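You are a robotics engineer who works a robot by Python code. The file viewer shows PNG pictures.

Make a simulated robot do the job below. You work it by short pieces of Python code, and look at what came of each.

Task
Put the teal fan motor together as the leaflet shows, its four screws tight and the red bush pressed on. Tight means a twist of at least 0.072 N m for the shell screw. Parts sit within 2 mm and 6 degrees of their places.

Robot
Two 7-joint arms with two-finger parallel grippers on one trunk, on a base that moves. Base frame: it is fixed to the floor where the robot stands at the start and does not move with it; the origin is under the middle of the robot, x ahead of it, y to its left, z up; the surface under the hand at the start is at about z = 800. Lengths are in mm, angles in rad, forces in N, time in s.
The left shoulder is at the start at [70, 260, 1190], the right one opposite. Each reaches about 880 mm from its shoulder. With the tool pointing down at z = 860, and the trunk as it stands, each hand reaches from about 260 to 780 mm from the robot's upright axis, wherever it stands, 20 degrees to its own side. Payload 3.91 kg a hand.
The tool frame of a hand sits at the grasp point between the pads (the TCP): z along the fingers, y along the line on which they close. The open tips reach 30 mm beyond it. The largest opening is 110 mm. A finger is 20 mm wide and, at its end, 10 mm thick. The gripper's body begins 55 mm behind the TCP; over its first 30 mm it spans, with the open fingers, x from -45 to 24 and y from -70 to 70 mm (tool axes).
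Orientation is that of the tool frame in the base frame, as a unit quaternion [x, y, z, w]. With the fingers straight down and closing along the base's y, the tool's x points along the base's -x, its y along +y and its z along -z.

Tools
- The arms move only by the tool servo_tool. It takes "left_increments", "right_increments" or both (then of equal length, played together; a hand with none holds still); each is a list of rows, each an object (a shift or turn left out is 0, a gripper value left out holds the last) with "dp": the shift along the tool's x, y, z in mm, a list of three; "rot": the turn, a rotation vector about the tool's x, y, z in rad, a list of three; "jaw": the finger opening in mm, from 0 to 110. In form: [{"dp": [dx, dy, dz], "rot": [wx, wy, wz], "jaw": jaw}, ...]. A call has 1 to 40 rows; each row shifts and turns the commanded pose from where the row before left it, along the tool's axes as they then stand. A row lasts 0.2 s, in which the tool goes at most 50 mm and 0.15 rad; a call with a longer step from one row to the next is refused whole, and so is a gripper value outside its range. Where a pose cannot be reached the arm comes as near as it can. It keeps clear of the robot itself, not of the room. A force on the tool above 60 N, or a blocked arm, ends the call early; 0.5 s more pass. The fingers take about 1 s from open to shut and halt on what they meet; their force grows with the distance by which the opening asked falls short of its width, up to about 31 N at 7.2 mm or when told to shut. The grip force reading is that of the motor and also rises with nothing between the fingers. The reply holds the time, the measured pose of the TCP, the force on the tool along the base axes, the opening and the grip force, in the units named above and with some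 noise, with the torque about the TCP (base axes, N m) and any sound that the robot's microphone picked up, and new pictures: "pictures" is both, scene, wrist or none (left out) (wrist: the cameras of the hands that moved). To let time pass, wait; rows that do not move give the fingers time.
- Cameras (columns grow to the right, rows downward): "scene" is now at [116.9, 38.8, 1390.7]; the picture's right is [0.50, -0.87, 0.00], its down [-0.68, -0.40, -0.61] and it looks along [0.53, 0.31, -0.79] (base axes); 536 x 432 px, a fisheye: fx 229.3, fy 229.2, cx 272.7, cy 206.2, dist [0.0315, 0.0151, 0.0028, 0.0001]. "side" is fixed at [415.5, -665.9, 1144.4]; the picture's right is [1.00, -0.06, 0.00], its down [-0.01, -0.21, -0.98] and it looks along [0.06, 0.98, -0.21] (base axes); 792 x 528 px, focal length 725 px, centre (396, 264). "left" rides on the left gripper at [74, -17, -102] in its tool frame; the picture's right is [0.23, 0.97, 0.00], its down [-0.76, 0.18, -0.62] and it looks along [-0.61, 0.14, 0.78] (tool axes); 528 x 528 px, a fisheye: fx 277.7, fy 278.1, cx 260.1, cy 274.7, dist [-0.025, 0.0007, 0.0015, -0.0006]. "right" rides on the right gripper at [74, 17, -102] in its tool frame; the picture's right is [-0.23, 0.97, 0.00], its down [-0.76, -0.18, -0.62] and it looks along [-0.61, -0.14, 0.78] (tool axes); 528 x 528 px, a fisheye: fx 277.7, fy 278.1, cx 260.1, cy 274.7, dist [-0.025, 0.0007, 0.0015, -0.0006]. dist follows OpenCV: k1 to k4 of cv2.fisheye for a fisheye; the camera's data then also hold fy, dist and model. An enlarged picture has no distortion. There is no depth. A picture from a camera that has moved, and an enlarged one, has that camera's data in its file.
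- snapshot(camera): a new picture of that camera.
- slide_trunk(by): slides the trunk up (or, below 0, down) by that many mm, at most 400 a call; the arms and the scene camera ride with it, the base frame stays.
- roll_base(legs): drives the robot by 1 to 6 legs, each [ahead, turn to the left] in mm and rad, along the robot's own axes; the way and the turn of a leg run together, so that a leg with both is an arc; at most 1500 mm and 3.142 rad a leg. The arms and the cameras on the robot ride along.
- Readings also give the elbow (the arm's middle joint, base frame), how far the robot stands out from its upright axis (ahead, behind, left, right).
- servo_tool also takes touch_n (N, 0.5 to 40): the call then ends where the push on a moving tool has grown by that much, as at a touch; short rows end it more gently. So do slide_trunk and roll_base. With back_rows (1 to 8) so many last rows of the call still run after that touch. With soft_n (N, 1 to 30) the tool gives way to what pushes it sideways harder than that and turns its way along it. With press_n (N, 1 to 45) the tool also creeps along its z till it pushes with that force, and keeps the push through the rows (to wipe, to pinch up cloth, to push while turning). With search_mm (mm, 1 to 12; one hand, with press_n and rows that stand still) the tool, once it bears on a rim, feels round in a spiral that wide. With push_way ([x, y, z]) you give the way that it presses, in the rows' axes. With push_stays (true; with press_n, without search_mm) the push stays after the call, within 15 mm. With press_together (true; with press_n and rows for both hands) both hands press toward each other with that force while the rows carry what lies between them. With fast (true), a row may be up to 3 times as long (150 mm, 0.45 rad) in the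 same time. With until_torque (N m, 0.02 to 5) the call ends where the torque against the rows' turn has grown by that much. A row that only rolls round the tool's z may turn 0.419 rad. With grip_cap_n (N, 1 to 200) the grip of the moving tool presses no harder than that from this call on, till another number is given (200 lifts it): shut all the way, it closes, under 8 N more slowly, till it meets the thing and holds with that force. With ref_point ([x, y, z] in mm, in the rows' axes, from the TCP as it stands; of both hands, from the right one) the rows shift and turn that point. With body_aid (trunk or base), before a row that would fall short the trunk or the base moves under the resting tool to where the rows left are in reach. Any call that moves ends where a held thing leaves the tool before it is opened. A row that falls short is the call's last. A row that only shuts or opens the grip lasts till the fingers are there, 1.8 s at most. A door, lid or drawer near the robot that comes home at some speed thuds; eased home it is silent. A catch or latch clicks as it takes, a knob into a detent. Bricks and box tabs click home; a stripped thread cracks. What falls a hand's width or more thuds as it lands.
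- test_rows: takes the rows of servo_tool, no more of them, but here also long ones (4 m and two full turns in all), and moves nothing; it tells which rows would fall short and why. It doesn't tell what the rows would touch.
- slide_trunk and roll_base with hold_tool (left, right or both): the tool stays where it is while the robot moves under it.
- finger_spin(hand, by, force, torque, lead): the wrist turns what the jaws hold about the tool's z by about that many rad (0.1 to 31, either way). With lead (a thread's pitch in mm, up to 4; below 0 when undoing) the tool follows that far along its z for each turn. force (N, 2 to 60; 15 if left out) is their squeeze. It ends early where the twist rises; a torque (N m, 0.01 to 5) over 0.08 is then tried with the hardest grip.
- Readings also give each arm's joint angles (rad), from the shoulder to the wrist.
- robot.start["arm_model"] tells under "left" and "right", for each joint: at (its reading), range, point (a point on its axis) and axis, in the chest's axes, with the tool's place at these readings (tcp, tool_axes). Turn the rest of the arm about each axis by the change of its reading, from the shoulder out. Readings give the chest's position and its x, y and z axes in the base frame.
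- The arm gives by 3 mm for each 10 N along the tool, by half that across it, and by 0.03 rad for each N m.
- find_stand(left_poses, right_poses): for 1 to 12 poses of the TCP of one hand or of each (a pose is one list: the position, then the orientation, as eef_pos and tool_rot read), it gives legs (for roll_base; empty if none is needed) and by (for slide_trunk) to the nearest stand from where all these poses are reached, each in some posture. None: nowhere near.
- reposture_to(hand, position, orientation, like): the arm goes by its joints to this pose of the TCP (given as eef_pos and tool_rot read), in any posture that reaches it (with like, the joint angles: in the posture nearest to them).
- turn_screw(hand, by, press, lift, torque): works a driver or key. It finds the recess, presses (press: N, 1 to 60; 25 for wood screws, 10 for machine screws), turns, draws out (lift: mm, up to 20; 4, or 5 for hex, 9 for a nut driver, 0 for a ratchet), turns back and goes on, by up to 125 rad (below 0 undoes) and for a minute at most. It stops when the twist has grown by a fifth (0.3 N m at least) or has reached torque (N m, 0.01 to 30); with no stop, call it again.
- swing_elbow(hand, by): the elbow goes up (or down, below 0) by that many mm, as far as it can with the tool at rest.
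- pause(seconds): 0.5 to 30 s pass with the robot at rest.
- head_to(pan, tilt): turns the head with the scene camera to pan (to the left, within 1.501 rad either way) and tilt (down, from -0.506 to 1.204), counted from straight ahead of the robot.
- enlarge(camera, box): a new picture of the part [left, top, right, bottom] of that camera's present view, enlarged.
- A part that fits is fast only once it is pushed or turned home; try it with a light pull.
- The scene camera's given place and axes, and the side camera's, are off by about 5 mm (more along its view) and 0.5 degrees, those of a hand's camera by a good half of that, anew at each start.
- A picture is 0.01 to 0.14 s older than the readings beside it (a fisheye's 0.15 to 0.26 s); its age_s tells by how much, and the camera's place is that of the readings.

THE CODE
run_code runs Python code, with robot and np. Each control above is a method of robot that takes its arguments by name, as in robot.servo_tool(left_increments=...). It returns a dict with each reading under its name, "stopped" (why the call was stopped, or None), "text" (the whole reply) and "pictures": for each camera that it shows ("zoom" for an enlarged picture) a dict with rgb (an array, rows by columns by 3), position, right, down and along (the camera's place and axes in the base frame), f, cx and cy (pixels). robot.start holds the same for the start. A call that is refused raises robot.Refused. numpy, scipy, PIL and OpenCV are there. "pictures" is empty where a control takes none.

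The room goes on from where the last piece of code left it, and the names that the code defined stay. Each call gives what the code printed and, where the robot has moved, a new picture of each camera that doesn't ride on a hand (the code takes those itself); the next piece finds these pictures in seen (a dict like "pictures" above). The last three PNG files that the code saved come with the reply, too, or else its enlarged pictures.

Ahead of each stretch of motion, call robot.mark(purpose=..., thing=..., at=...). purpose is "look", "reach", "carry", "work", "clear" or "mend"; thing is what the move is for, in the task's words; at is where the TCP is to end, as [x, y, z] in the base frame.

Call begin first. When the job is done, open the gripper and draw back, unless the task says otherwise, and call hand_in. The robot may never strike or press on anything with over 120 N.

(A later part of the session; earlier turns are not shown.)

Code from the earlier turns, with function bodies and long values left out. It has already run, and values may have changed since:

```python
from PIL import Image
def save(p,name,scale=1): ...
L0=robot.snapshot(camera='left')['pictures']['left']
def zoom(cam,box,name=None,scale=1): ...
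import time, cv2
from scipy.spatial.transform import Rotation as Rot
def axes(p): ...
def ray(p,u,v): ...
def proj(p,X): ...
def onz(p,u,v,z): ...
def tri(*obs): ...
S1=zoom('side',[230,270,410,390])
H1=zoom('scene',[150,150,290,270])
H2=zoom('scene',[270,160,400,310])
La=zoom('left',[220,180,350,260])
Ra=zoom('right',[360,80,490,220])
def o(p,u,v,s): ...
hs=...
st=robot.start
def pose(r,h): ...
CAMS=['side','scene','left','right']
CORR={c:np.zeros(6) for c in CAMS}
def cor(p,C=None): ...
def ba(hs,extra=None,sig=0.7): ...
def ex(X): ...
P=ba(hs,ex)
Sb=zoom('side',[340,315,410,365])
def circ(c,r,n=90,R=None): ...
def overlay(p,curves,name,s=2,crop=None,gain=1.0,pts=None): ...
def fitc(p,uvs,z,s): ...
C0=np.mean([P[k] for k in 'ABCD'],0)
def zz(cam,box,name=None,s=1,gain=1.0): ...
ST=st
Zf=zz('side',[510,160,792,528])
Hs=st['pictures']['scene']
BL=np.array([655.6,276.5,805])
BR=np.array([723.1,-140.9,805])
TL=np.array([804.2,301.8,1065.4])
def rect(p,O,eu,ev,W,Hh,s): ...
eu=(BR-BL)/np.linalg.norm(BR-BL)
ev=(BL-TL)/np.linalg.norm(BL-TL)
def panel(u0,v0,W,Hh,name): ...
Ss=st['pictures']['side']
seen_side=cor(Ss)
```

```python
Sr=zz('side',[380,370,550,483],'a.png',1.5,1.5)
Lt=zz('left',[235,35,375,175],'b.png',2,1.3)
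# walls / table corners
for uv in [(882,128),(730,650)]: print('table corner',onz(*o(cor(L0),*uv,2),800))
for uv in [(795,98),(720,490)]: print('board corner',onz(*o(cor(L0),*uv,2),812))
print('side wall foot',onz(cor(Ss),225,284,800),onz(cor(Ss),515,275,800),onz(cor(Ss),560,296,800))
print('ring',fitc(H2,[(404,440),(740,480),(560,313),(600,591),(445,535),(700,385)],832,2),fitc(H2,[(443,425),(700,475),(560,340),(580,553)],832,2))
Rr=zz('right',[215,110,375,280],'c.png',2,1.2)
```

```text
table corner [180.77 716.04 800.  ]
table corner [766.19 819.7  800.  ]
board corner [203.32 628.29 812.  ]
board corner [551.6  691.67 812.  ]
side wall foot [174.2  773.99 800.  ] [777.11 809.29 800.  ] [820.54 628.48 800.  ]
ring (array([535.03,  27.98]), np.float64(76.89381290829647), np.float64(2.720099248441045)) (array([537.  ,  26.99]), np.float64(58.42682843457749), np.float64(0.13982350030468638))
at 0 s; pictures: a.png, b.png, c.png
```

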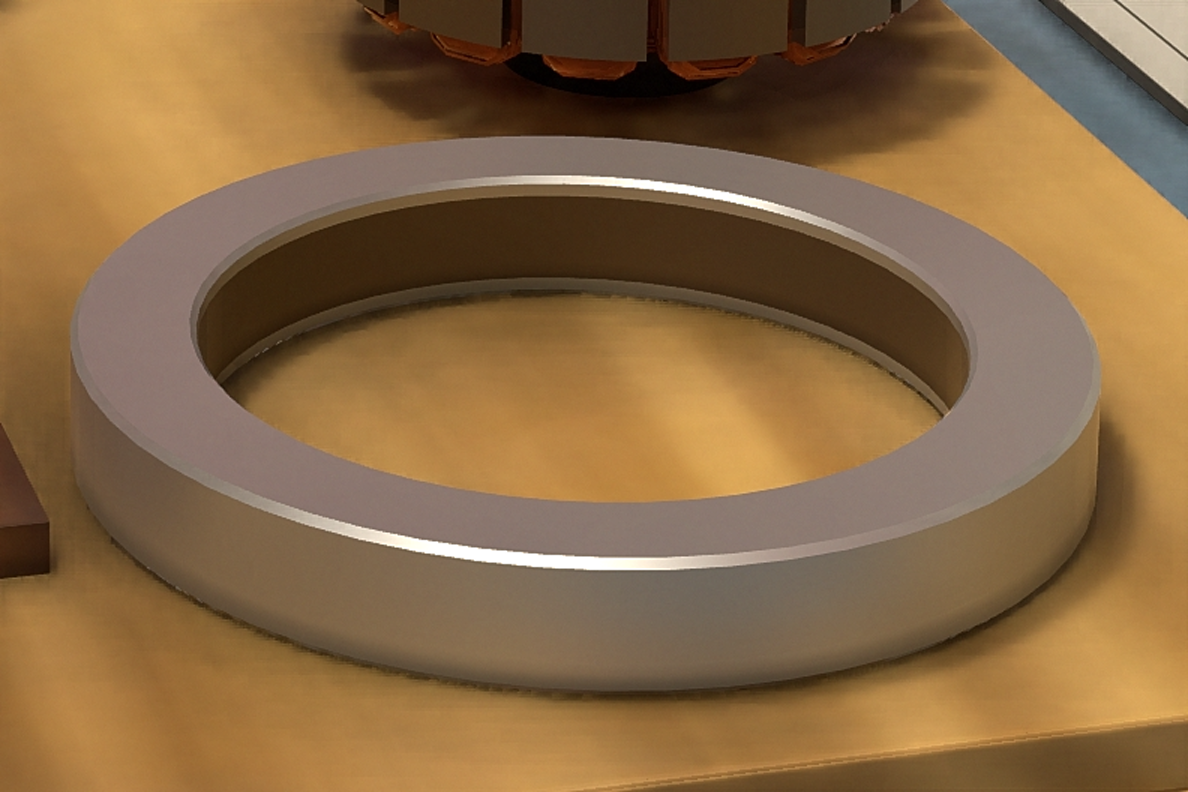

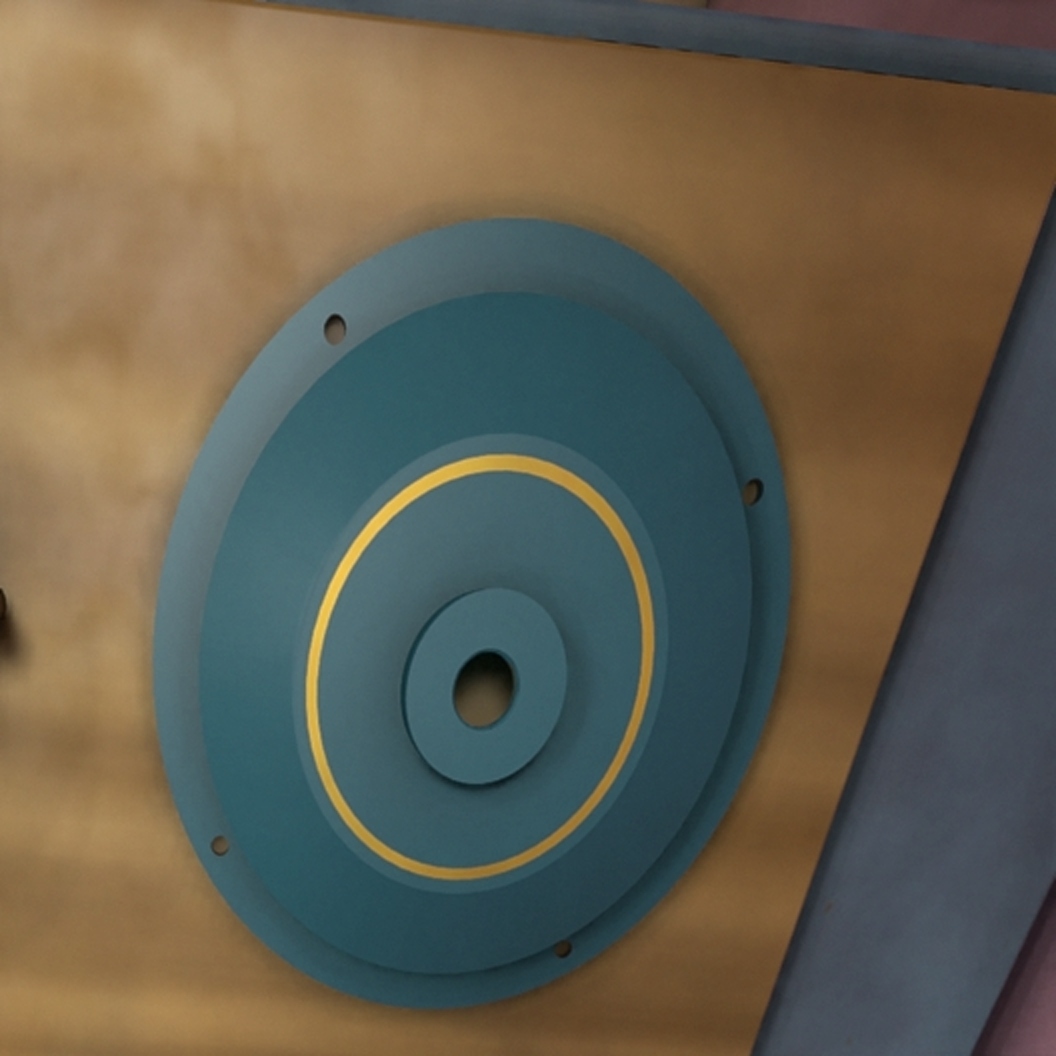

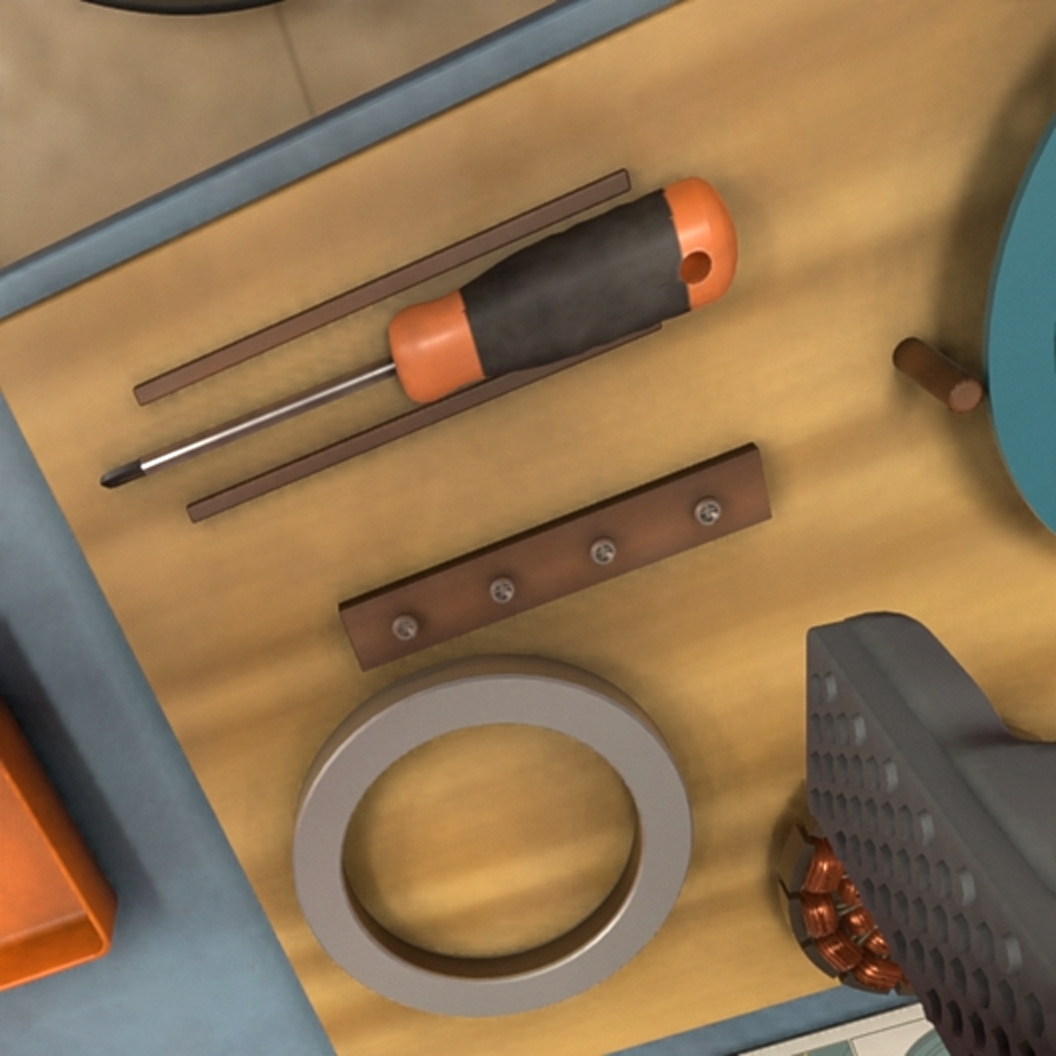

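```python
hs['sc1'].append((Rr,707,512,2));hs['sc2'].append((Rr,603,551,2));hs['sc3'].append((Rr,502,590,2));hs['sc4'].append((Rr,404,628,2));hs['tip'].append((Rr,101,483,2));hs['post-y'].append((Rr,964,395,2))
hs['top'].append((Lt,486,689,2))
hs['t1']=[(H1,290,671,2),(Lt,335,329,2),(Ra,852,290,2)]
hs['t2']=[(H1,486,478,2),(Lt,220,845,2),(Ra,684,666,2)]
hs['t4']=[(H1,95,549,2),(Lt,753,491,2)]
P=ba(hs,ex)
for c in CAMS: print(c,CORR[c])
for k in P: print(k,P[k])
for k in('t1','t2','t4'): print(np.degrees(np.arctan2(*(P[k]-P['top'])[1::-1])))
for z in (830,831,832,833):
    print(z,fitc(Sr,[(78,340),(1092,370),(570,136),(640,557),(300,508),(950,495),(250,184)],z,1.5),fitc(Rr,[(295,865),(690,840),(500,674),(490,1015)],z,2))
AM=st['arm_model']
def fk(h,q,chest=None,full=False):
    m=AM[h];T=np.eye(4);pts=[]
    for i in range(7):
        a=np.array(m['axis'][i]);p=np.array(m['point'][i]);pts.append(T[:3,:3]@p+T[:3,3])
        R=Rot.from_rotvec(a/np.linalg.norm(a)*(q[i]-m['at'][i])).as_matrix();M=np.eye(4);M[:3,:3]=R;M[:3,3]=p-R@p;T=T@M
    c=np.array(ST['chest position'] if chest is None else chest)
    pos=T[:3,:3]@m['tcp']+T[:3,3]+c;R=T[:3,:3]@np.array(m['tool_axes']).T
    return (pos,R,np.array(pts)+c) if full else (pos,R)
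RD=np.diag([-1.,1,-1])
def Rz(d): return Rot.from_euler('z',d,degrees=True).as_matrix()
def down(yaw=0): return Rz(yaw)@RD
def plan(h,wps,v=200,w=0.55,blend=40,start=None,jaw0=None,acc=700):
    """wps: list of (pos,R or None,jaw or None); a rounded, speed-ramped path as tool-frame rows"""
    p0,R0=start if start is not None else CMD[h]
    j0=JAW[h] if jaw0 is None else jaw0
    Ps=[np.array(p0,float)];Rs=[R0];Js=[j0]
    for wp in wps:
        wp=list(wp)+[None]*(3-len(wp))
        Ps.append(np.array(wp[0],float));Rs.append(Rs[-1] if wp[1] is None else wp[1]);Js.append(Js[-1] if wp[2] is None else wp[2])
    rv=[Rot.from_matrix(Rs[i].T@Rs[i+1]).as_rotvec() for i in range(len(wps))]
    L=[max(np.linalg.norm(Ps[i+1]-Ps[i]),np.linalg.norm(rv[i])*v/w,1e-3) for i in range(len(wps))]
    S=np.r_[0,np.cumsum(L)]
    def raw(s):
        i=min(np.searchsorted(S,s,side='right')-1,len(L)-1);f=(s-S[i])/L[i]
        return Ps[i]+f*(Ps[i+1]-Ps[i]),Rs[i]@Rot.from_rotvec(rv[i]*f).as_matrix(),Js[i]+f*(Js[i+1]-Js[i])
    def at(s):
        p,R,j=raw(s)
        for i in range(1,len(L)):
            b=min(blend,L[i-1]*.5,L[i]*.5)
            if abs(s-S[i])<b:
                t=(s-S[i]+b)/(2*b);p=(1-t)**2*raw(S[i]-b)[0]+2*t*(1-t)*Ps[i]+t*t*raw(S[i]+b)[0]
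        return p,R,j
    D=S[-1];vp=min(v,np.sqrt(D*acc));ta=vp/acc;T=D/vp+ta;n=max(1,int(np.ceil(T/.2)))
    def sof(t): return .5*acc*t*t if t<ta else (D-.5*acc*(T-t)**2 if t>T-ta else vp*(t-ta/2))
    rows=[];p,R=Ps[0],Rs[0];jl=j0
    for k in range(1,n+1):
        p1,R1,j=at(min(D,sof(T*k/n)))
        r={'dp':[float(x) for x in R.T@(p1-p)],'rot':[float(x) for x in Rot.from_matrix(R.T@R1).as_rotvec()]}
        if abs(j-jl)>=4 or (k==n and abs(j-jl)>.05) or (abs(j-jl)>.05 and abs(j-Js[-1])<.01): r['jaw']=float(j);jl=j
        rows.append(r);p,R=p1,R1
    return rows,(Ps[-1],Rs[-1]),Js[-1]
CMD={h:pose(st,h) for h in('left','right')};JAW={'left':110,'right':110}
rows,_,_=plan('left',[([488.3,591,900],down(0),55)])
print(len(rows),robot.test_rows(left_increments=rows)['text'])
```

```text
rms 0.4084782302568354
side [-0.9  -7.33  1.84 -2.06  0.57 -9.93]
scene [ 4.62  4.65 -1.35  3.54 10.59 -0.87]
left [-0.58 -0.99  0.22 -5.04  1.   -2.43]
right [ 1.7   0.66 -0.06  3.93 -3.26 -3.08]
A [324.94 212.28 862.77]
B [445.93 231.41 862.78]
C [426.41 352.37 862.78]
D [305.52 333.14 862.78]
post-y [391.55 182.75 861.77]
post+x [475.06 298.   861.37]
post-x [276.32 266.35 861.38]
post+y [359.55 381.4  861.66]
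stub [553.09 381.31 823.31]
seat [375.45 282.15 842.66]
brg [488.46 591.51 822.28]
red [552.48 608.7  823.36]
cap [561.11 477.21 852.65]
capring [538.47 499.88 827.64]
spacer [556.72 562.13 823.93]
top [345.87 523.78 851.56]
shaft [570.74 191.41 923.72]
sc1 [422.86 116.02 825.42]
sc2 [428.38  81.51 825.44]
sc3 [434.08  46.55 825.44]
sc4 [439.67  11.59 825.44]
tip [371.38 -77.75 817.54]
t1 [283.36 464.51 816.9 ]
t2 [405.47 460.82 816.64]
t4 [286.87 586.42 817.24]
-136.52011879763384
-46.57155121892185
133.28575594594886
830 (array([536.74,  31.  ]), np.float64(74.85472651867941), np.float64(1.6020700974680295)) (array([537.21,  27.5 ]), np.float64(76.10464008475226), np.float64(0.39634380481997766))
831 (array([536.35,  28.77]), np.float64(74.61802297643491), np.float64(1.597004075793663)) (array([536.57,  27.49]), np.float64(75.93957748800581), np.float64(0.39548417868242325))
832 (array([535.97,  26.54]), np.float64(74.38131943418556), np.float64(1.5919380541152037)) (array([535.93,  27.48]), np.float64(75.77451489125917), np.float64(0.39462455254606255))
833 (array([535.58,  24.32]), np.float64(74.14461589193814), np.float64(1.5868720324360055)) (array([535.29,  27.47]), np.float64(75.60945229451065), np.float64(0.3937649264121319))
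9 every row is in reach
at 0 s; pictures: scene, side
```

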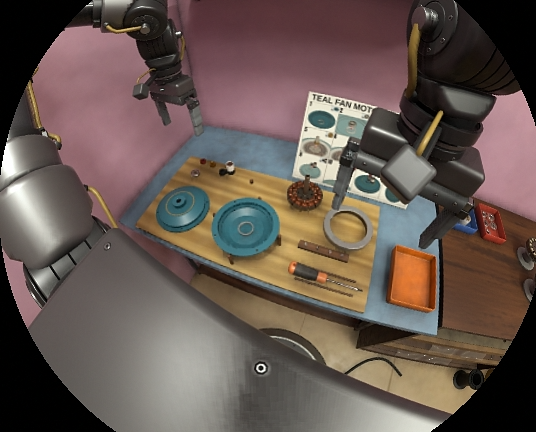

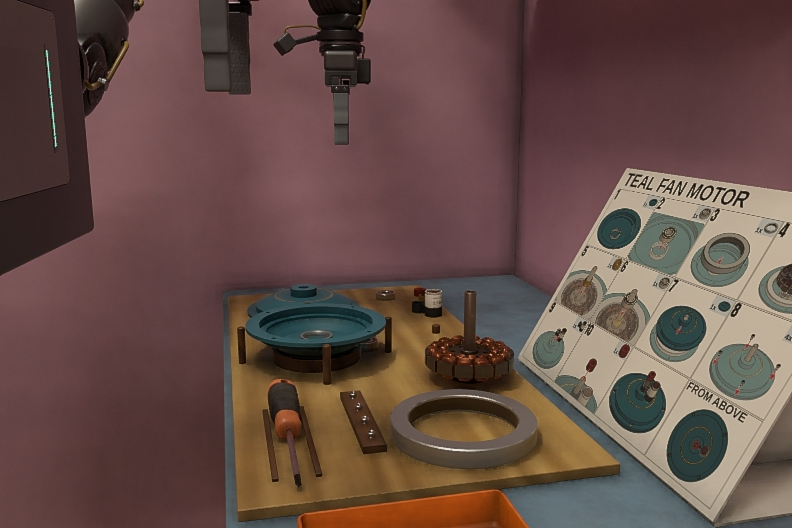

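```python
def fingers(pos,R,op):
    cs=[]
    for sg in(1,-1):
        y=sg*op/2; y2=sg*(op/2+10)
        c=[[10,y,0],[10,y,30],[-10,y,30],[-10,y,0],[-10,y,30],[-10,y2,30],[10,y2,30],[10,y,30]]
        c=np.array(c,float);pts=np.concatenate([np.linspace(c[i],c[i+1],12) for i in range(len(c)-1)])
        cs.append(pos+pts@R.T)
    return cs
def around(cam,X,half):
    base={'side':Ss,'scene':Hs}.get(cam)
    if base is None:
        base=robot.snapshot(camera=cam)['pictures'][cam];base['cam']=cam;base['Rm']=pose(ST,cam)[1]
    elif cam=='scene':
        base=robot.snapshot(camera=cam)['pictures'][cam];base['cam']=cam;base['Rm']=np.eye(3)
    u,v=proj(cor(base),X)[0];Hh,W=base['rgb'].shape[:2];hw=half*(1.5 if cam=='side' else 1)
    return [max(0,u-hw),max(0,v-half),min(W,u+hw),min(Hh,v+half)]
pl,Rl=pose(st,'left')
F1=zz('left',around('left',pl+Rl@[0,55,25],44));F2=zz('left',around('left',pl+Rl@[0,-55,25],44))
overlay(F1,fingers(pl,Rl,110),'a.png',1.5,gain=1.3);overlay(F2,fingers(pl,Rl,110),'b.png',1.5,gain=1.3)
Image.fromarray(np.hstack([np.array(Image.open('a.png')),np.array(Image.open('b.png'))])).save('a.png')
F3=zz('side',[180,20,400,160]);overlay(F3,fingers(pl,Rl,110)+fingers(*pose(st,'right'),110),'b.png',2,gain=1.7)
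F4=zz('scene',[145,85,215,145]);overlay(F4,fingers(pl,Rl,110),'c.png',2,gain=1.5)
```

```text
at 0 s; pictures: a.png, b.png, c.png
```

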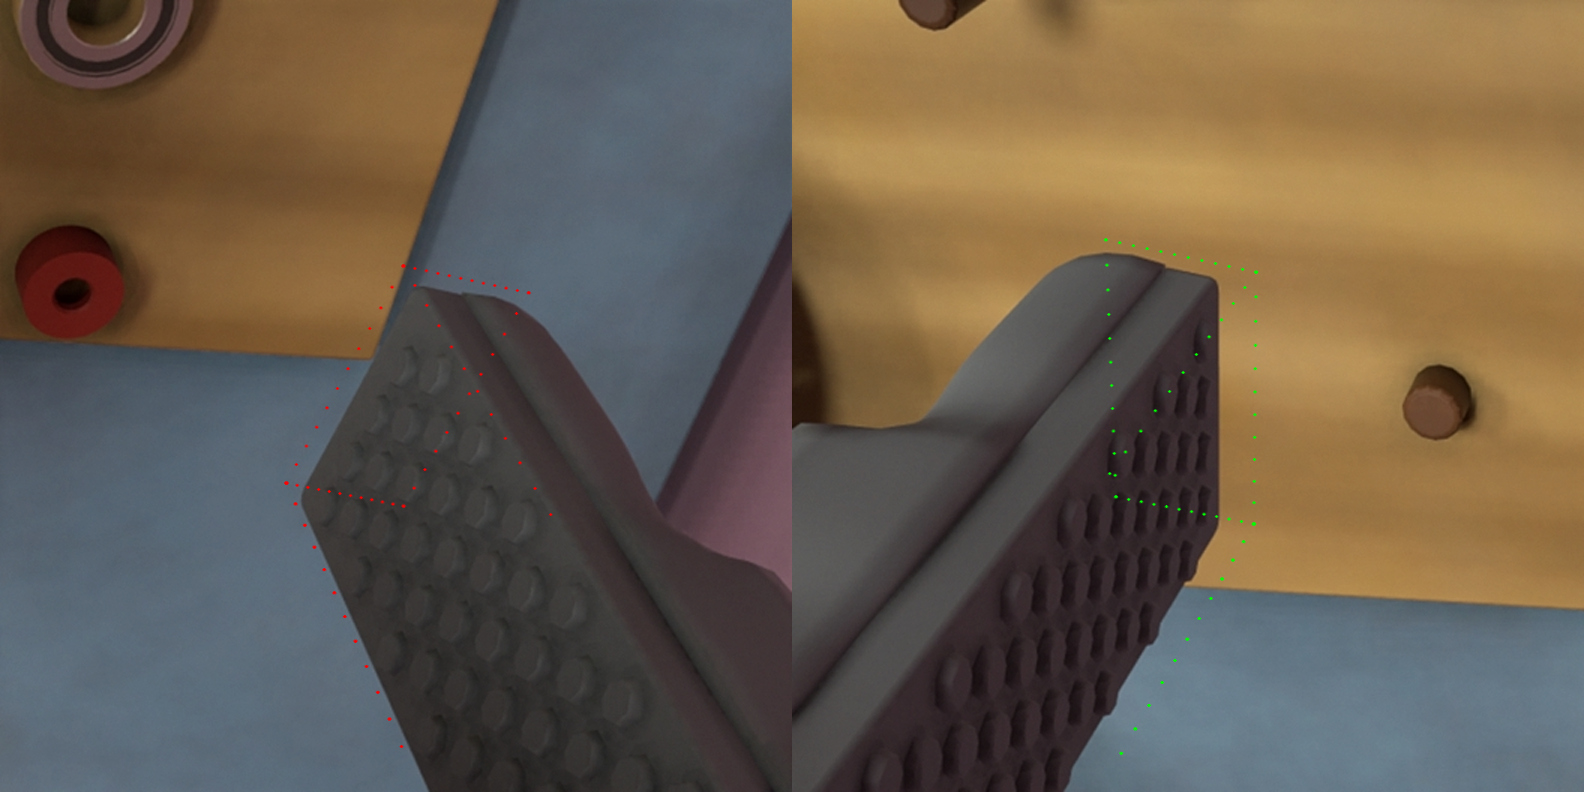

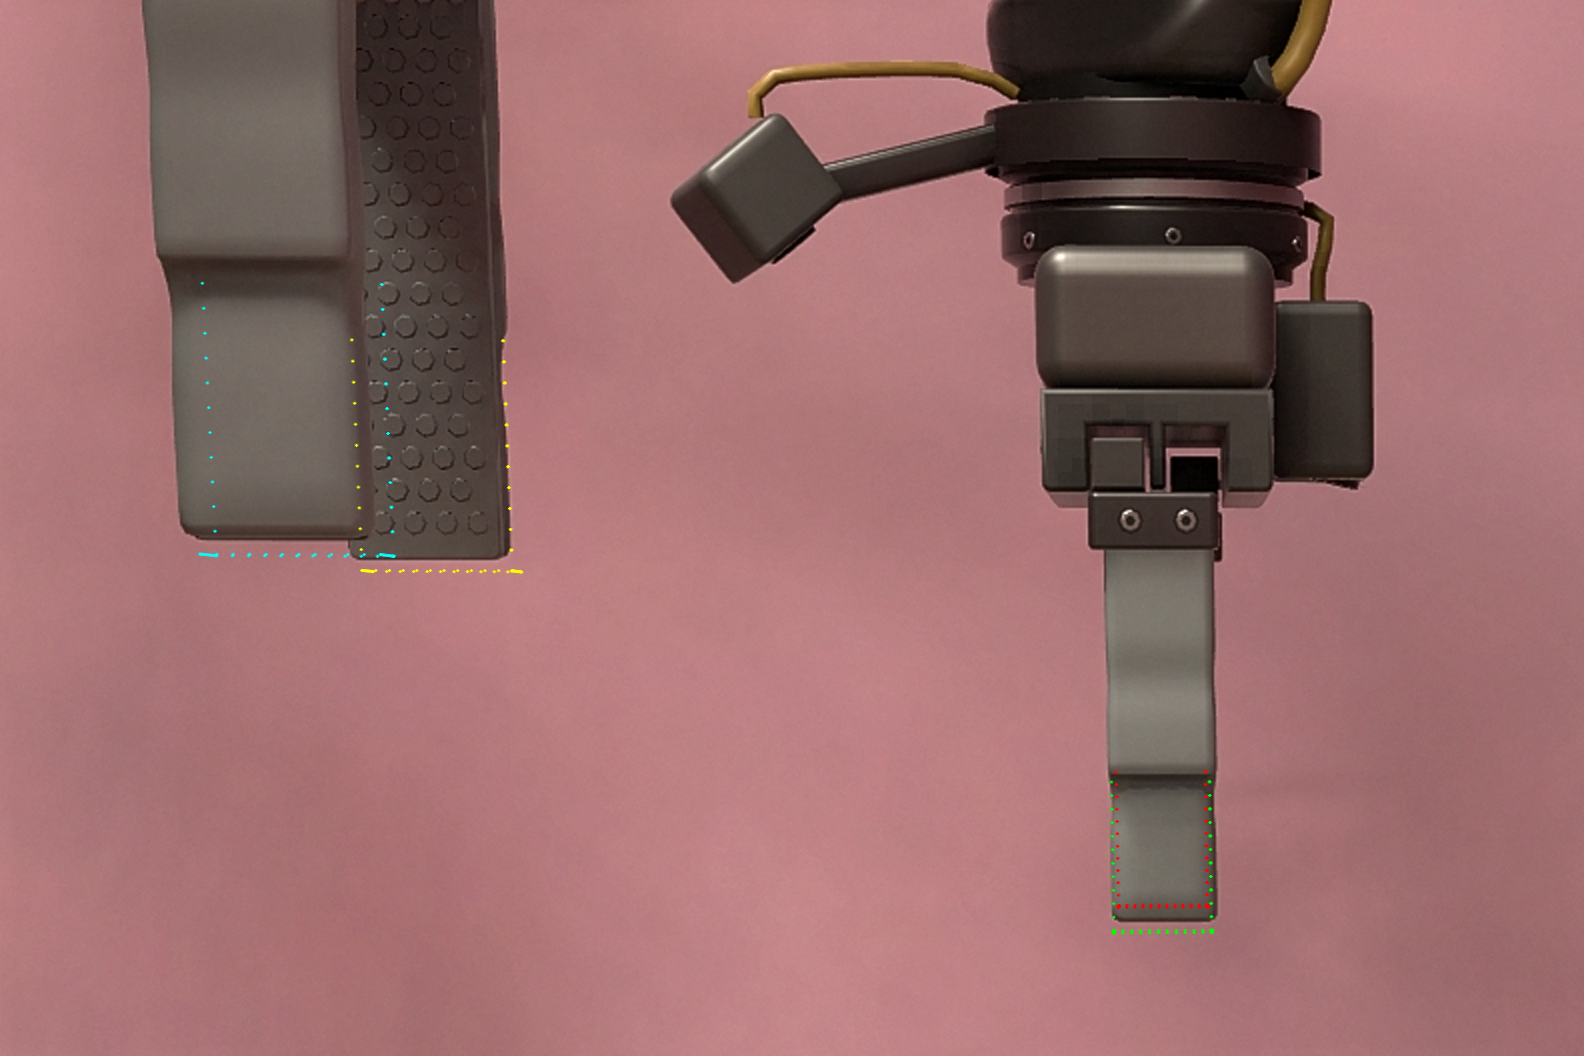

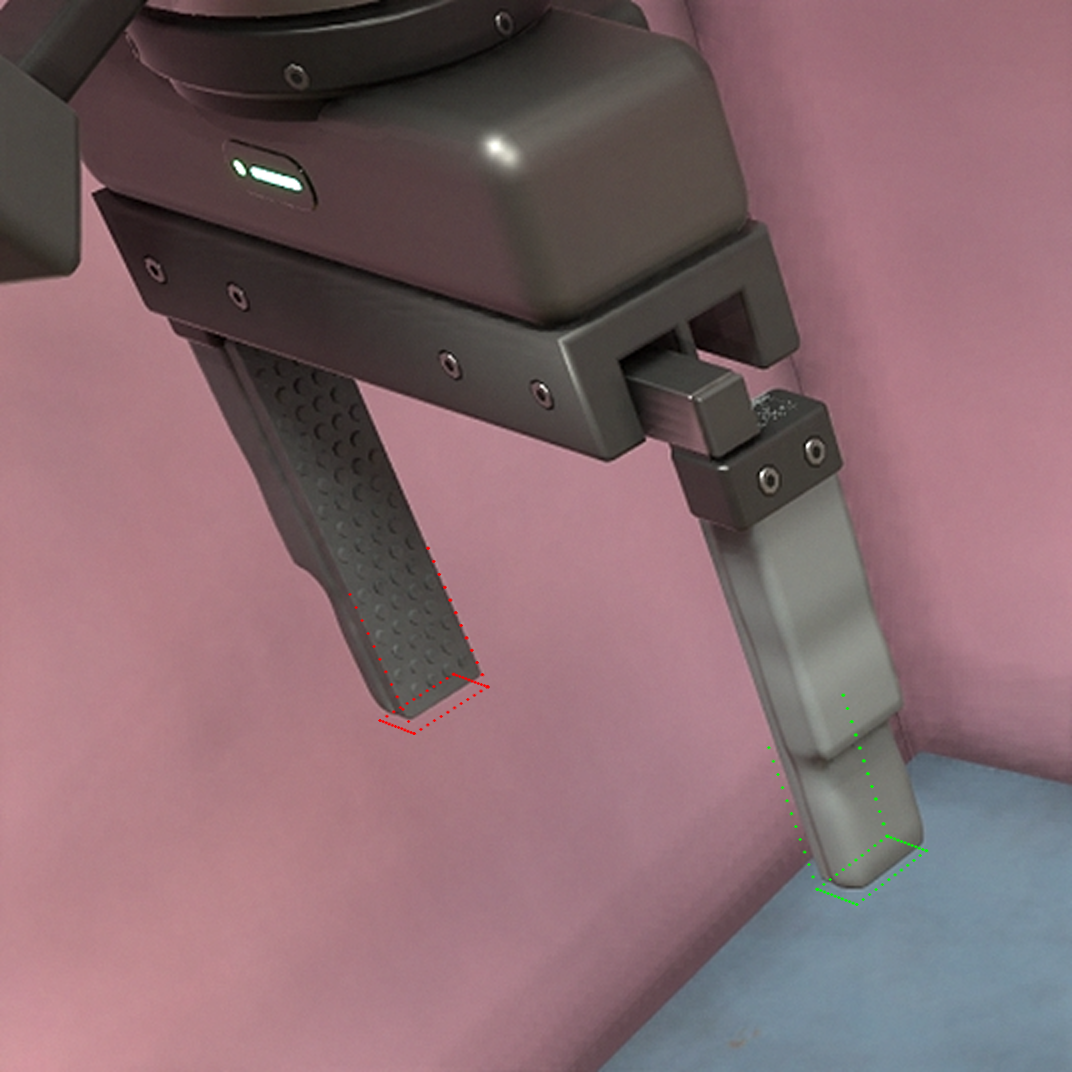

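```python
def rep(r,h):
    p,R=pose(r,h)
    print(h,'t',r['time_s'],'stop',r['stopped'],'pos',p,'err',p-CMD[h][0],'rerr',np.degrees(Rot.from_matrix(R@CMD[h][1].T).as_rotvec()),'F',r[h+'_force'],'M',r[h+'_moment'],'op',r[h+'_opening'],r[h+'_grasp_force'])
    print('   q',r[h+'_joint angles'],'elbow',r[h+'_elbow'],'chest',r['chest position'])
    known=('time_s','left_','right_','trunk travel','robot x','stands out','chest','head pan')
    for l in r['text'].split('\n'):
        if l and not l.startswith(known): print('   >>',l)
def go(h,wps,v=200,w=0.55,blend=40,hold=0,acc=700,**kw):
    global ST
    rows,end,j=plan(h,wps,v,w,blend,acc=acc)
    rows+=[{'dp':[0,0,0]}]*hold
    r=robot.servo_tool(**{h+'_increments':rows},**kw);ST=r;JAW[h]=j
    CMD[h]=end;rep(r,h)
    if r['stopped']: CMD[h]=pose(r,h)
    return r
def jaw(h,j,n=1,**kw):
    global ST
    r=robot.servo_tool(**{h+'_increments':[{'jaw':j}]+[{'dp':[0,0,0]}]*(n-1)},**kw);ST=r;JAW[h]=j;rep(r,h);return r
robot.mark(purpose='reach',thing='lower bearing',at=[488.5,591.5,846])
r=go('left',[([480,578,960],down(0),70),([488.5,591.5,880],None,52)],v=230)
print(r['text'])
B1=zz('left',around('left',[510,580,820],85),'a.png',2,1.3)
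B2=zz('side',around('side',[488,591,840],45),'b.png',1.5,1.6)
```

```text
left t 2.1 stop None pos [490.2 592.3 882.8] err [1.7 0.8 2.8] rerr [0. 0. 0.] F [0.3, 0.2, 0.8] M [0.02, 0.0, -0.01] op 51.9 0.0
   q [-1.019, 2.251, 0.229, 1.452, -0.707, 0.426, 2.091] elbow [293.3, 549.0, 1293.4] chest [-0.2, 0.4, 1191.1]
   >> left joints allow a turn about the tool's z of: [5.411, -1.047]
time_s: 2.1
left_eef_pos: [490.2, 592.3, 882.8]
left_tool_rot: [0.0, 1.0, 0.0, 0.0]
left_force: [0.3, 0.2, 0.8]
left_moment: [0.02, 0.0, -0.01]
left_opening: 51.9
left_grasp_force: 0.0
left_joint angles: [-1.019, 2.251, 0.229, 1.452, -0.707, 0.426, 2.091]
left_elbow: [293.3, 549.0, 1293.4]
right_eef_pos: [316.8, 4.3, 1188.5]
right_tool_rot: [0.001, 1.0, 0.001, -0.001]
right_force: [-0.3, 0.1, 0.0]
right_moment: [0.0, -0.02, 0.05]
right_opening: 110.1
right_grasp_force: 0.0
right_joint angles: [2.276, 0.033, -1.349, 2.019, -1.421, 0.728, -2.587]
right_elbow: [353.7, -243.9, 1441.8]
left joints allow a turn about the tool's z of: [5.411, -1.047]
trunk travel left (down, up): [-700.0, 240.0]
robot x, y, heading: [1.6, -2.3, -0.001]
stands out: [542.0, 284.0, 648.0, 323.0]
chest position: [-0.2, 0.4, 1191.1]
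chest axes: [[1.0, 0.0001, 0.0], [-0.0001, 1.0, -0.0002], [0.0, 0.0002, 1.0]]
head pan, tilt: [0.524, 0.911]
at 2 s; pictures: scene, side, a.png, b.png
```

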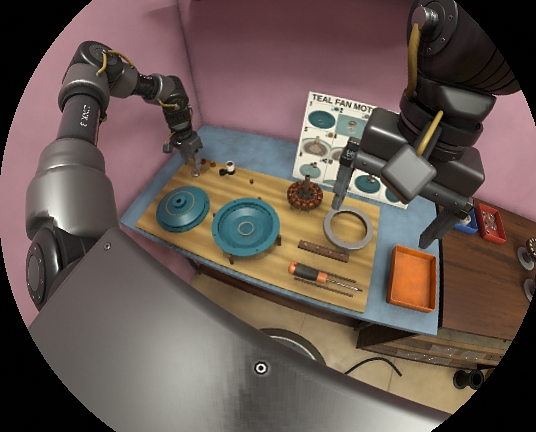

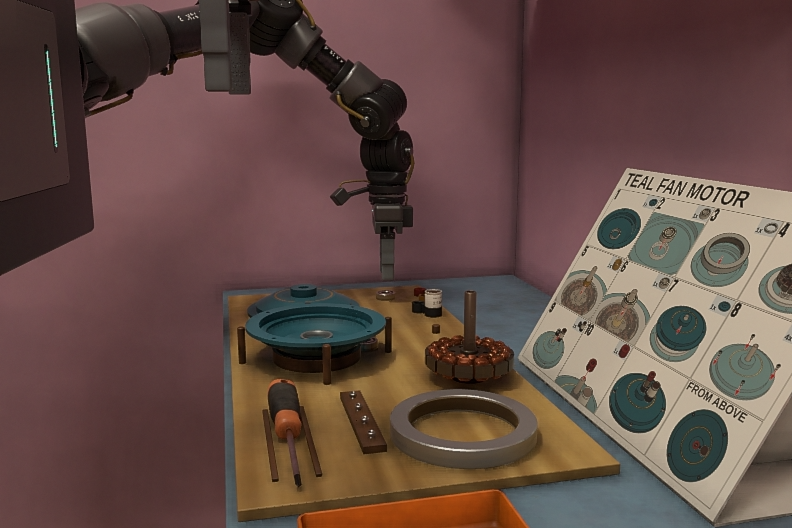

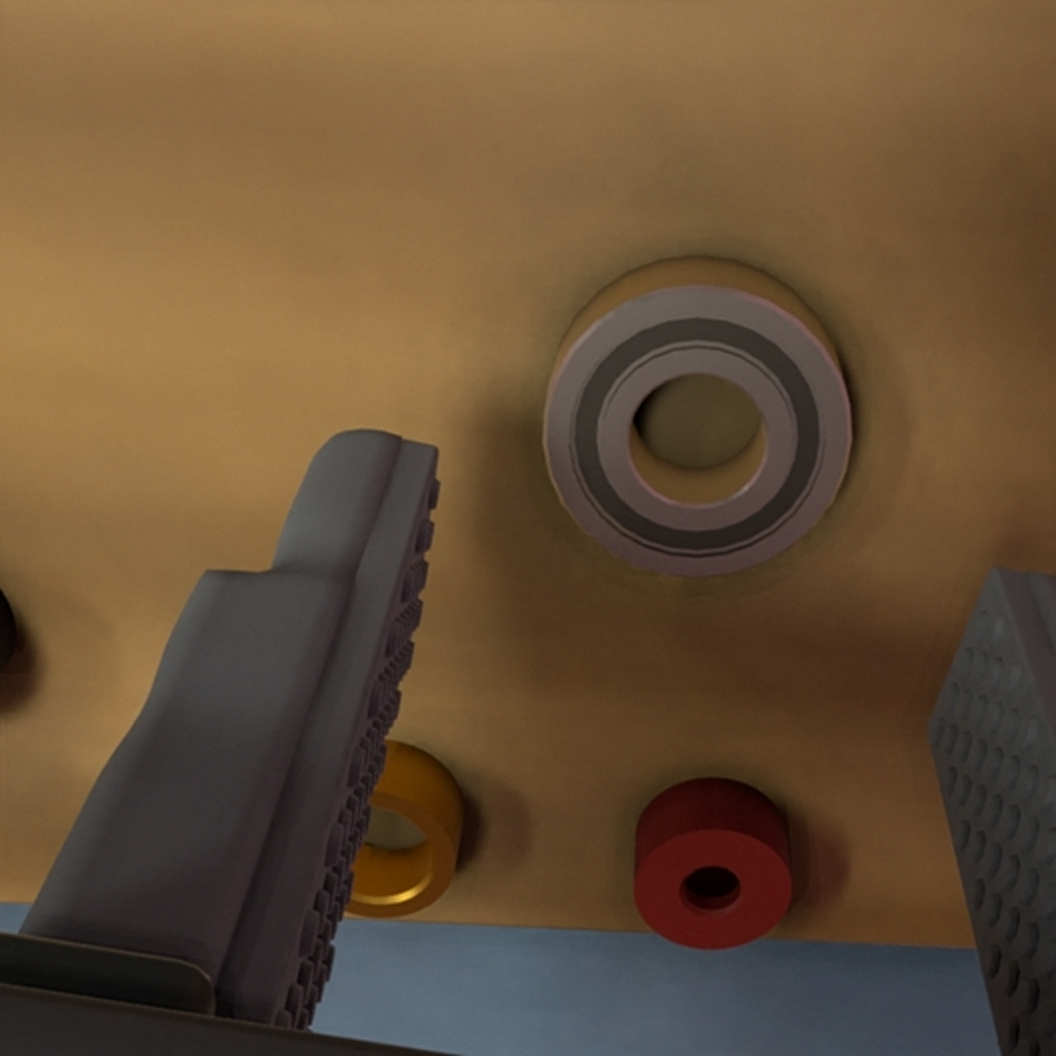

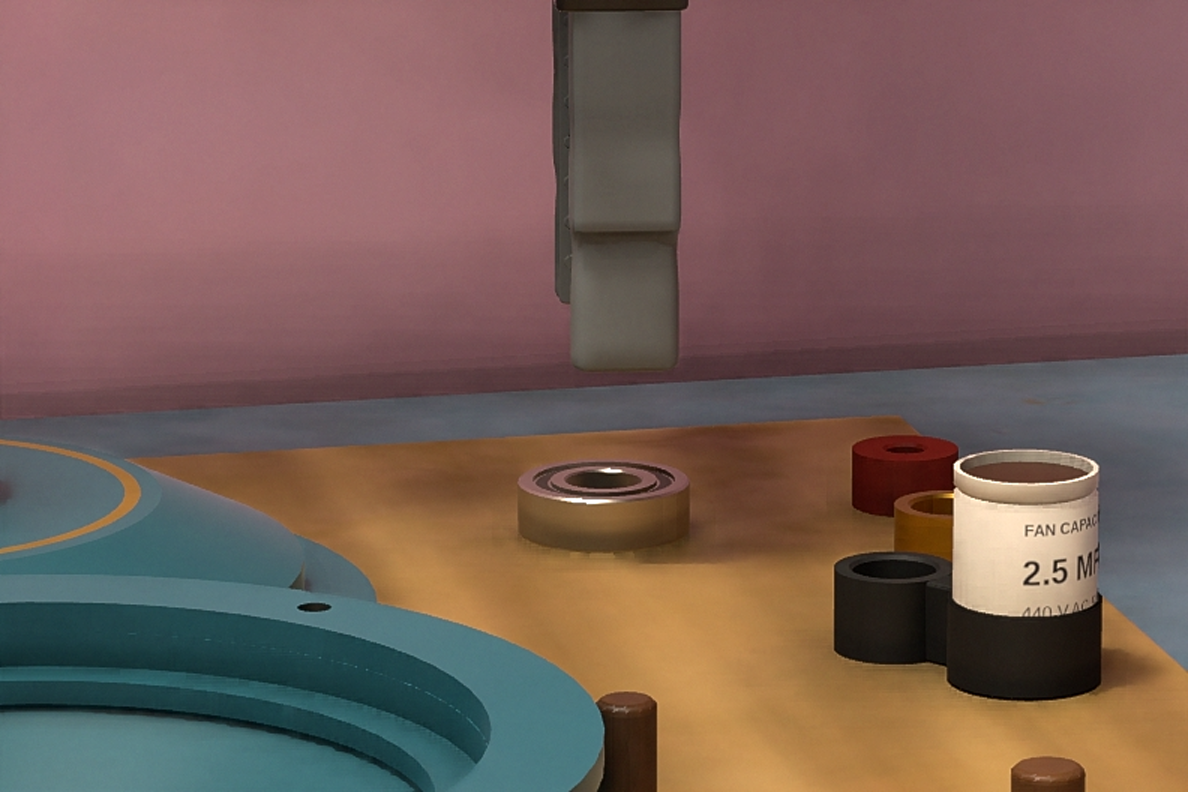

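```python
r=robot.snapshot(camera='left');print([k for k in r if k!='pictures'],B1['position'],L0['position']-pose(st,'left')[0],r['pictures']['left']['position']-pose(ST,'left')[0])
B3=zz('left',[40,0,330,200],'a.png',2,1.3)
B4=zz('left',[40,120,240,320],'b.png',2,1.3)
print(fitc(B1,[(548,432),(849,430),(697,288),(697,573)],822.3,2))
overlay(B1,[circ(P['brg'],17.5),circ(P['red'],11),circ(P['spacer'],10.5)]+fingers(*pose(ST,'left'),52),'c.png',2,gain=1.3)
```

```text
['stopped', 'text', 'taken'] [417.  574.4 985.2] [-72.6 -18.3 102.8] [-73.2 -17.9 102.4]
(array([487.4 , 592.01]), np.float64(17.175200951040992), np.float64(0.004203709015513368))
at 2 s; pictures: a.png, b.png, c.png
```

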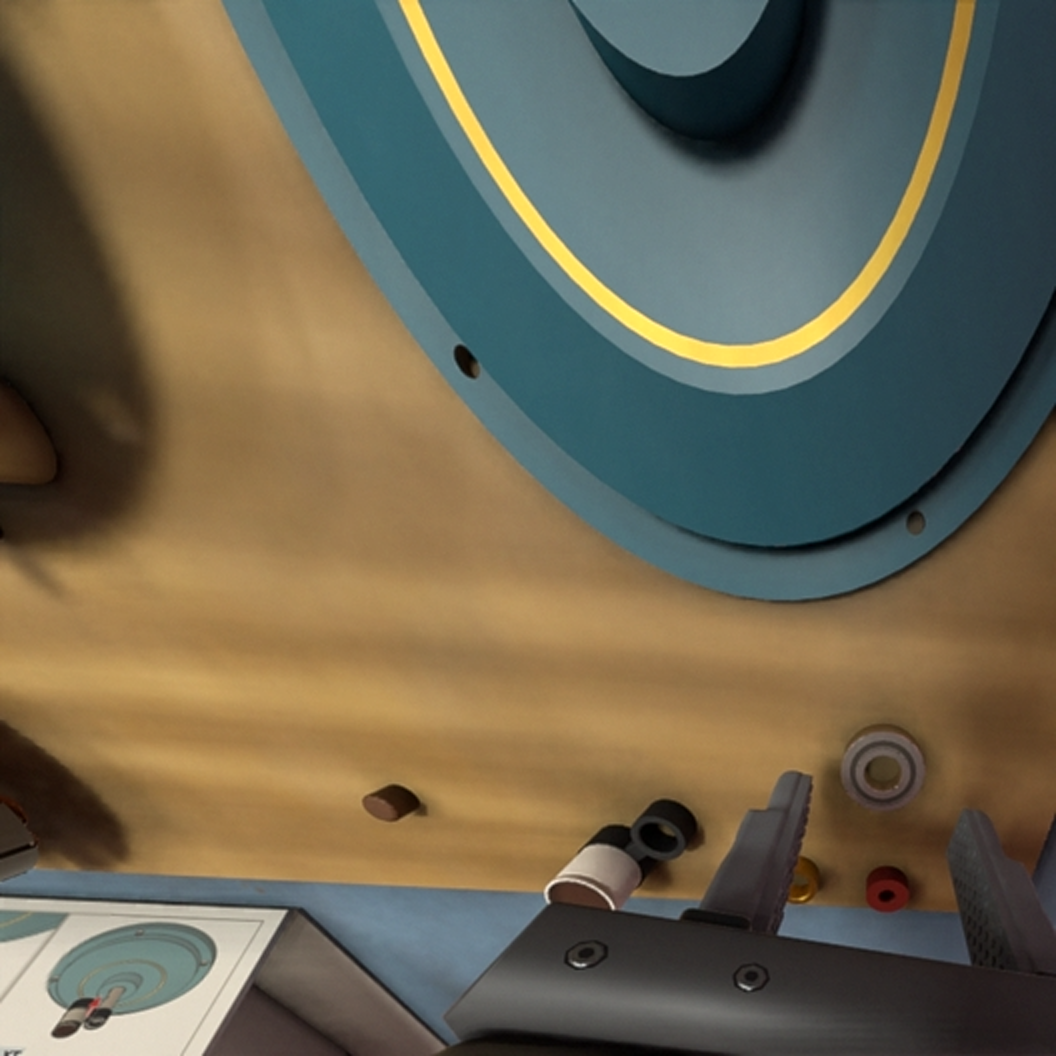

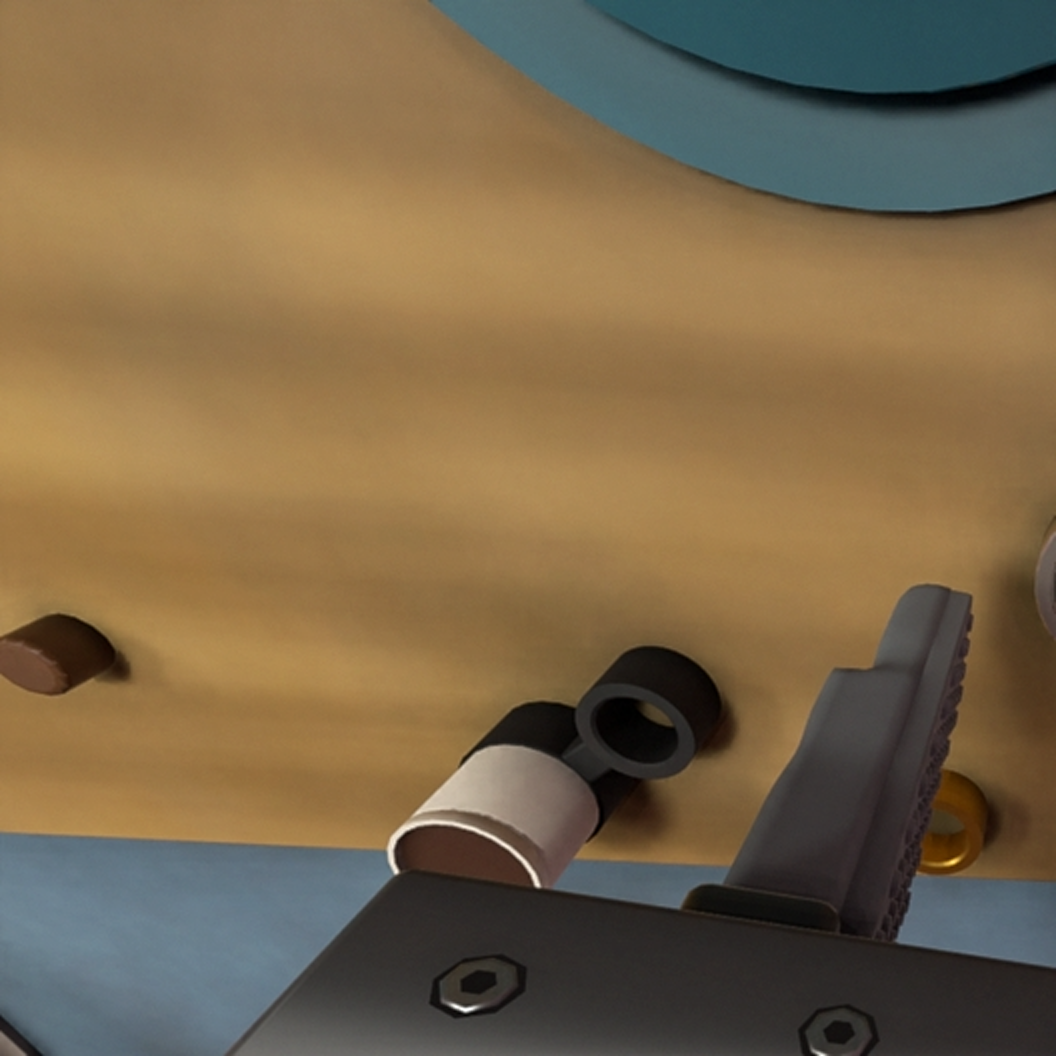

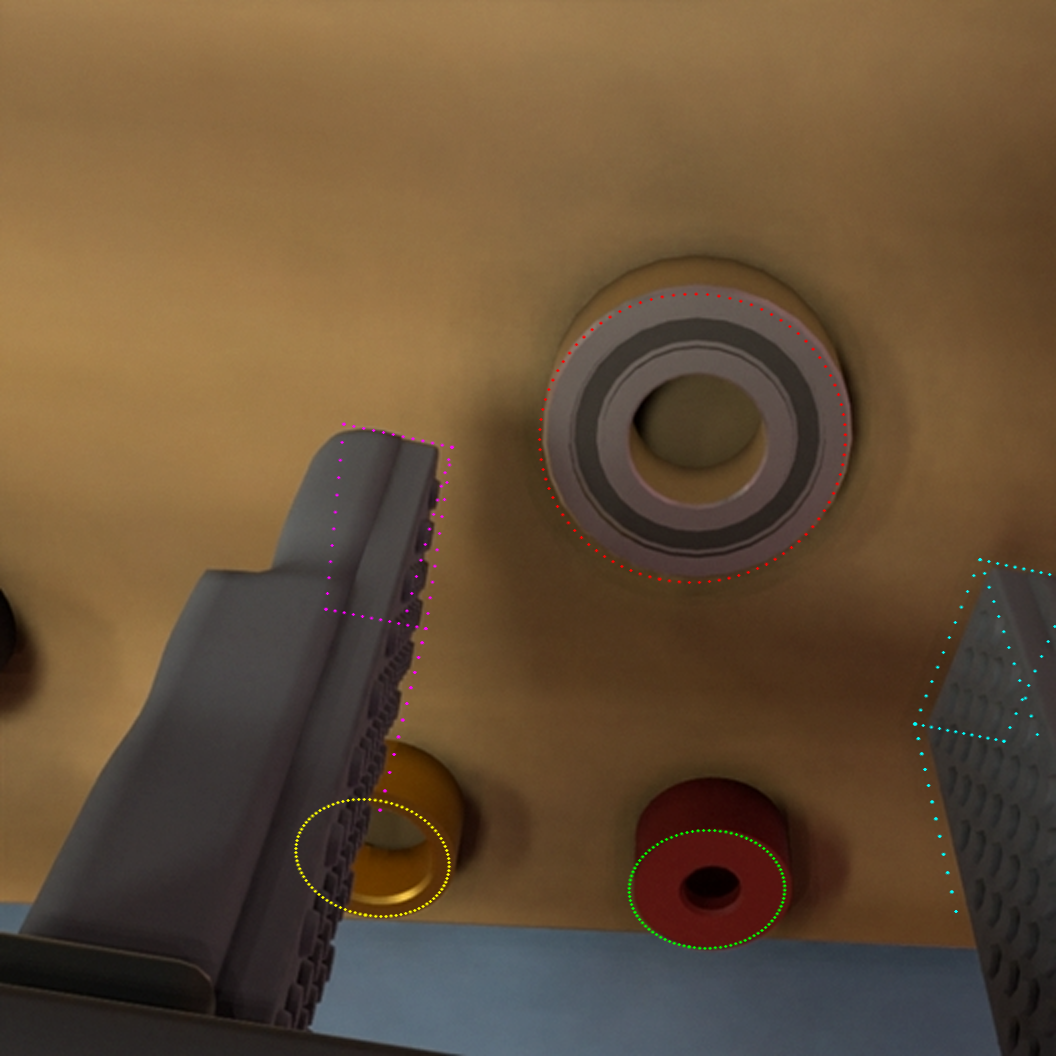

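```python
hs['brg']+= [(B1,697,436,2),(B2,604,479,1.5)]
hs['red']+= [(B1,711,890,2),(B2,905,450,1.5)]
hs['t2'].append((B3,467,361,2)); hs['capring'].append((B4,636,731,2)); hs['stub'].append((B4,32,672,2))
hs['t3']=[(B3,916,522,2),(Lt,563,948,2)]
P=ba(hs,ex)
for c in CAMS: print(c,CORR[c])
for k in P: print(k,P[k],tri(*[o(cor(a[0]),*a[1:]) for a in hs[k]])[1])
def ony(p,u,v,s,y):
    a,d=ray(*o(cor(p),u,v,s));return a+d*(y-a[1])/d[1]
print(ony(B2,625,370,1.5,592.3-26-9),ony(B2,604,551,1.5,591.5-17.5),ony(B2,604,503,1.5,591.5-17.5))
print(ony(F3,1164,920,2,471.8-55-9))
```

```text
rms 0.44547761798514973
side [ 0.16 -4.42  1.47 -1.04  0.2  -7.22]
scene [ 4.39  4.77 -2.18  4.52  9.86  1.8 ]
left [-0.38 -2.11 -0.52 -7.39  4.51 -4.66]
right [ 1.93  1.24  0.29  2.91 -3.35 -5.67]
A [323.96 212.77 864.12] [0.32 0.29 0.17 0.59]
B [444.55 232.25 864.13] [0.54 0.   0.17 0.47]
C [424.77 352.85 864.15] [0.31 0.46 0.43 0.34]
D [304.27 333.29 864.15] [0.37 0.43 0.63 0.43]
post-y [390.45 183.62 863.01] [0.36 0.16 0.2  0.74 0.29]
post+x [473.42 298.72 862.78] [0.45 0.23 0.35 0.47]
post-x [275.34 266.53 862.75] [0.09 0.07 0.11 0.16]
post+y [358.02 381.53 863.12] [0.66 0.86 0.79 0.42]
stub [551.33 382.9  824.71] [0.89 0.49 0.99 1.88 1.19]
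seat [374.13 282.64 844.08] [0.53 0.25 0.48 0.71]
brg [485.9  591.06 824.31] [0.17 0.14 0.14 0.09 0.32 0.22]
red [549.78 608.44 825.28] [0.21 0.14 0.08 0.38 0.2  0.3 ]
cap [558.66 477.37 854.37] [0.21 0.72 0.31 0.32]
capring [536.07 500.03 829.41] [0.19 0.76 0.55 1.76 0.32]
spacer [553.92 561.94 825.97] [0.74 0.21 0.61]
top [344.07 523.4  853.22] [0.18 0.13 0.07]
shaft [569.14 192.82 924.83] [0.28 0.55 0.81]
sc1 [421.87 117.29 826.61] [0.11 0.29 0.17 0.14]
sc2 [427.46  82.9  826.62] [0.11 0.31 0.09 0.28]
sc3 [433.24  48.04 826.61] [0.13 0.11 0.14 0.06]
sc4 [438.91  13.2  826.6 ] [0.05 0.3  0.19 0.16]
tip [371.04 -76.02 818.53] [0.11 0.71 0.79 0.06]
t1 [281.82 464.18 818.59] [0.34 0.09 0.34]
t2 [403.5  460.82 818.37] [0.05 0.04 0.2  0.17]
t4 [285.01 586.   818.82] [0.18 0.18]
t3 [406.74 582.47 818.5 ] [0.03 0.03]
[488.49 557.3  855.16] [485.14 574.   813.76] [485.18 574.   823.75]
[ 412.09  407.8  1095.72]
at 2 s; pictures: none, as the robot has not moved
```

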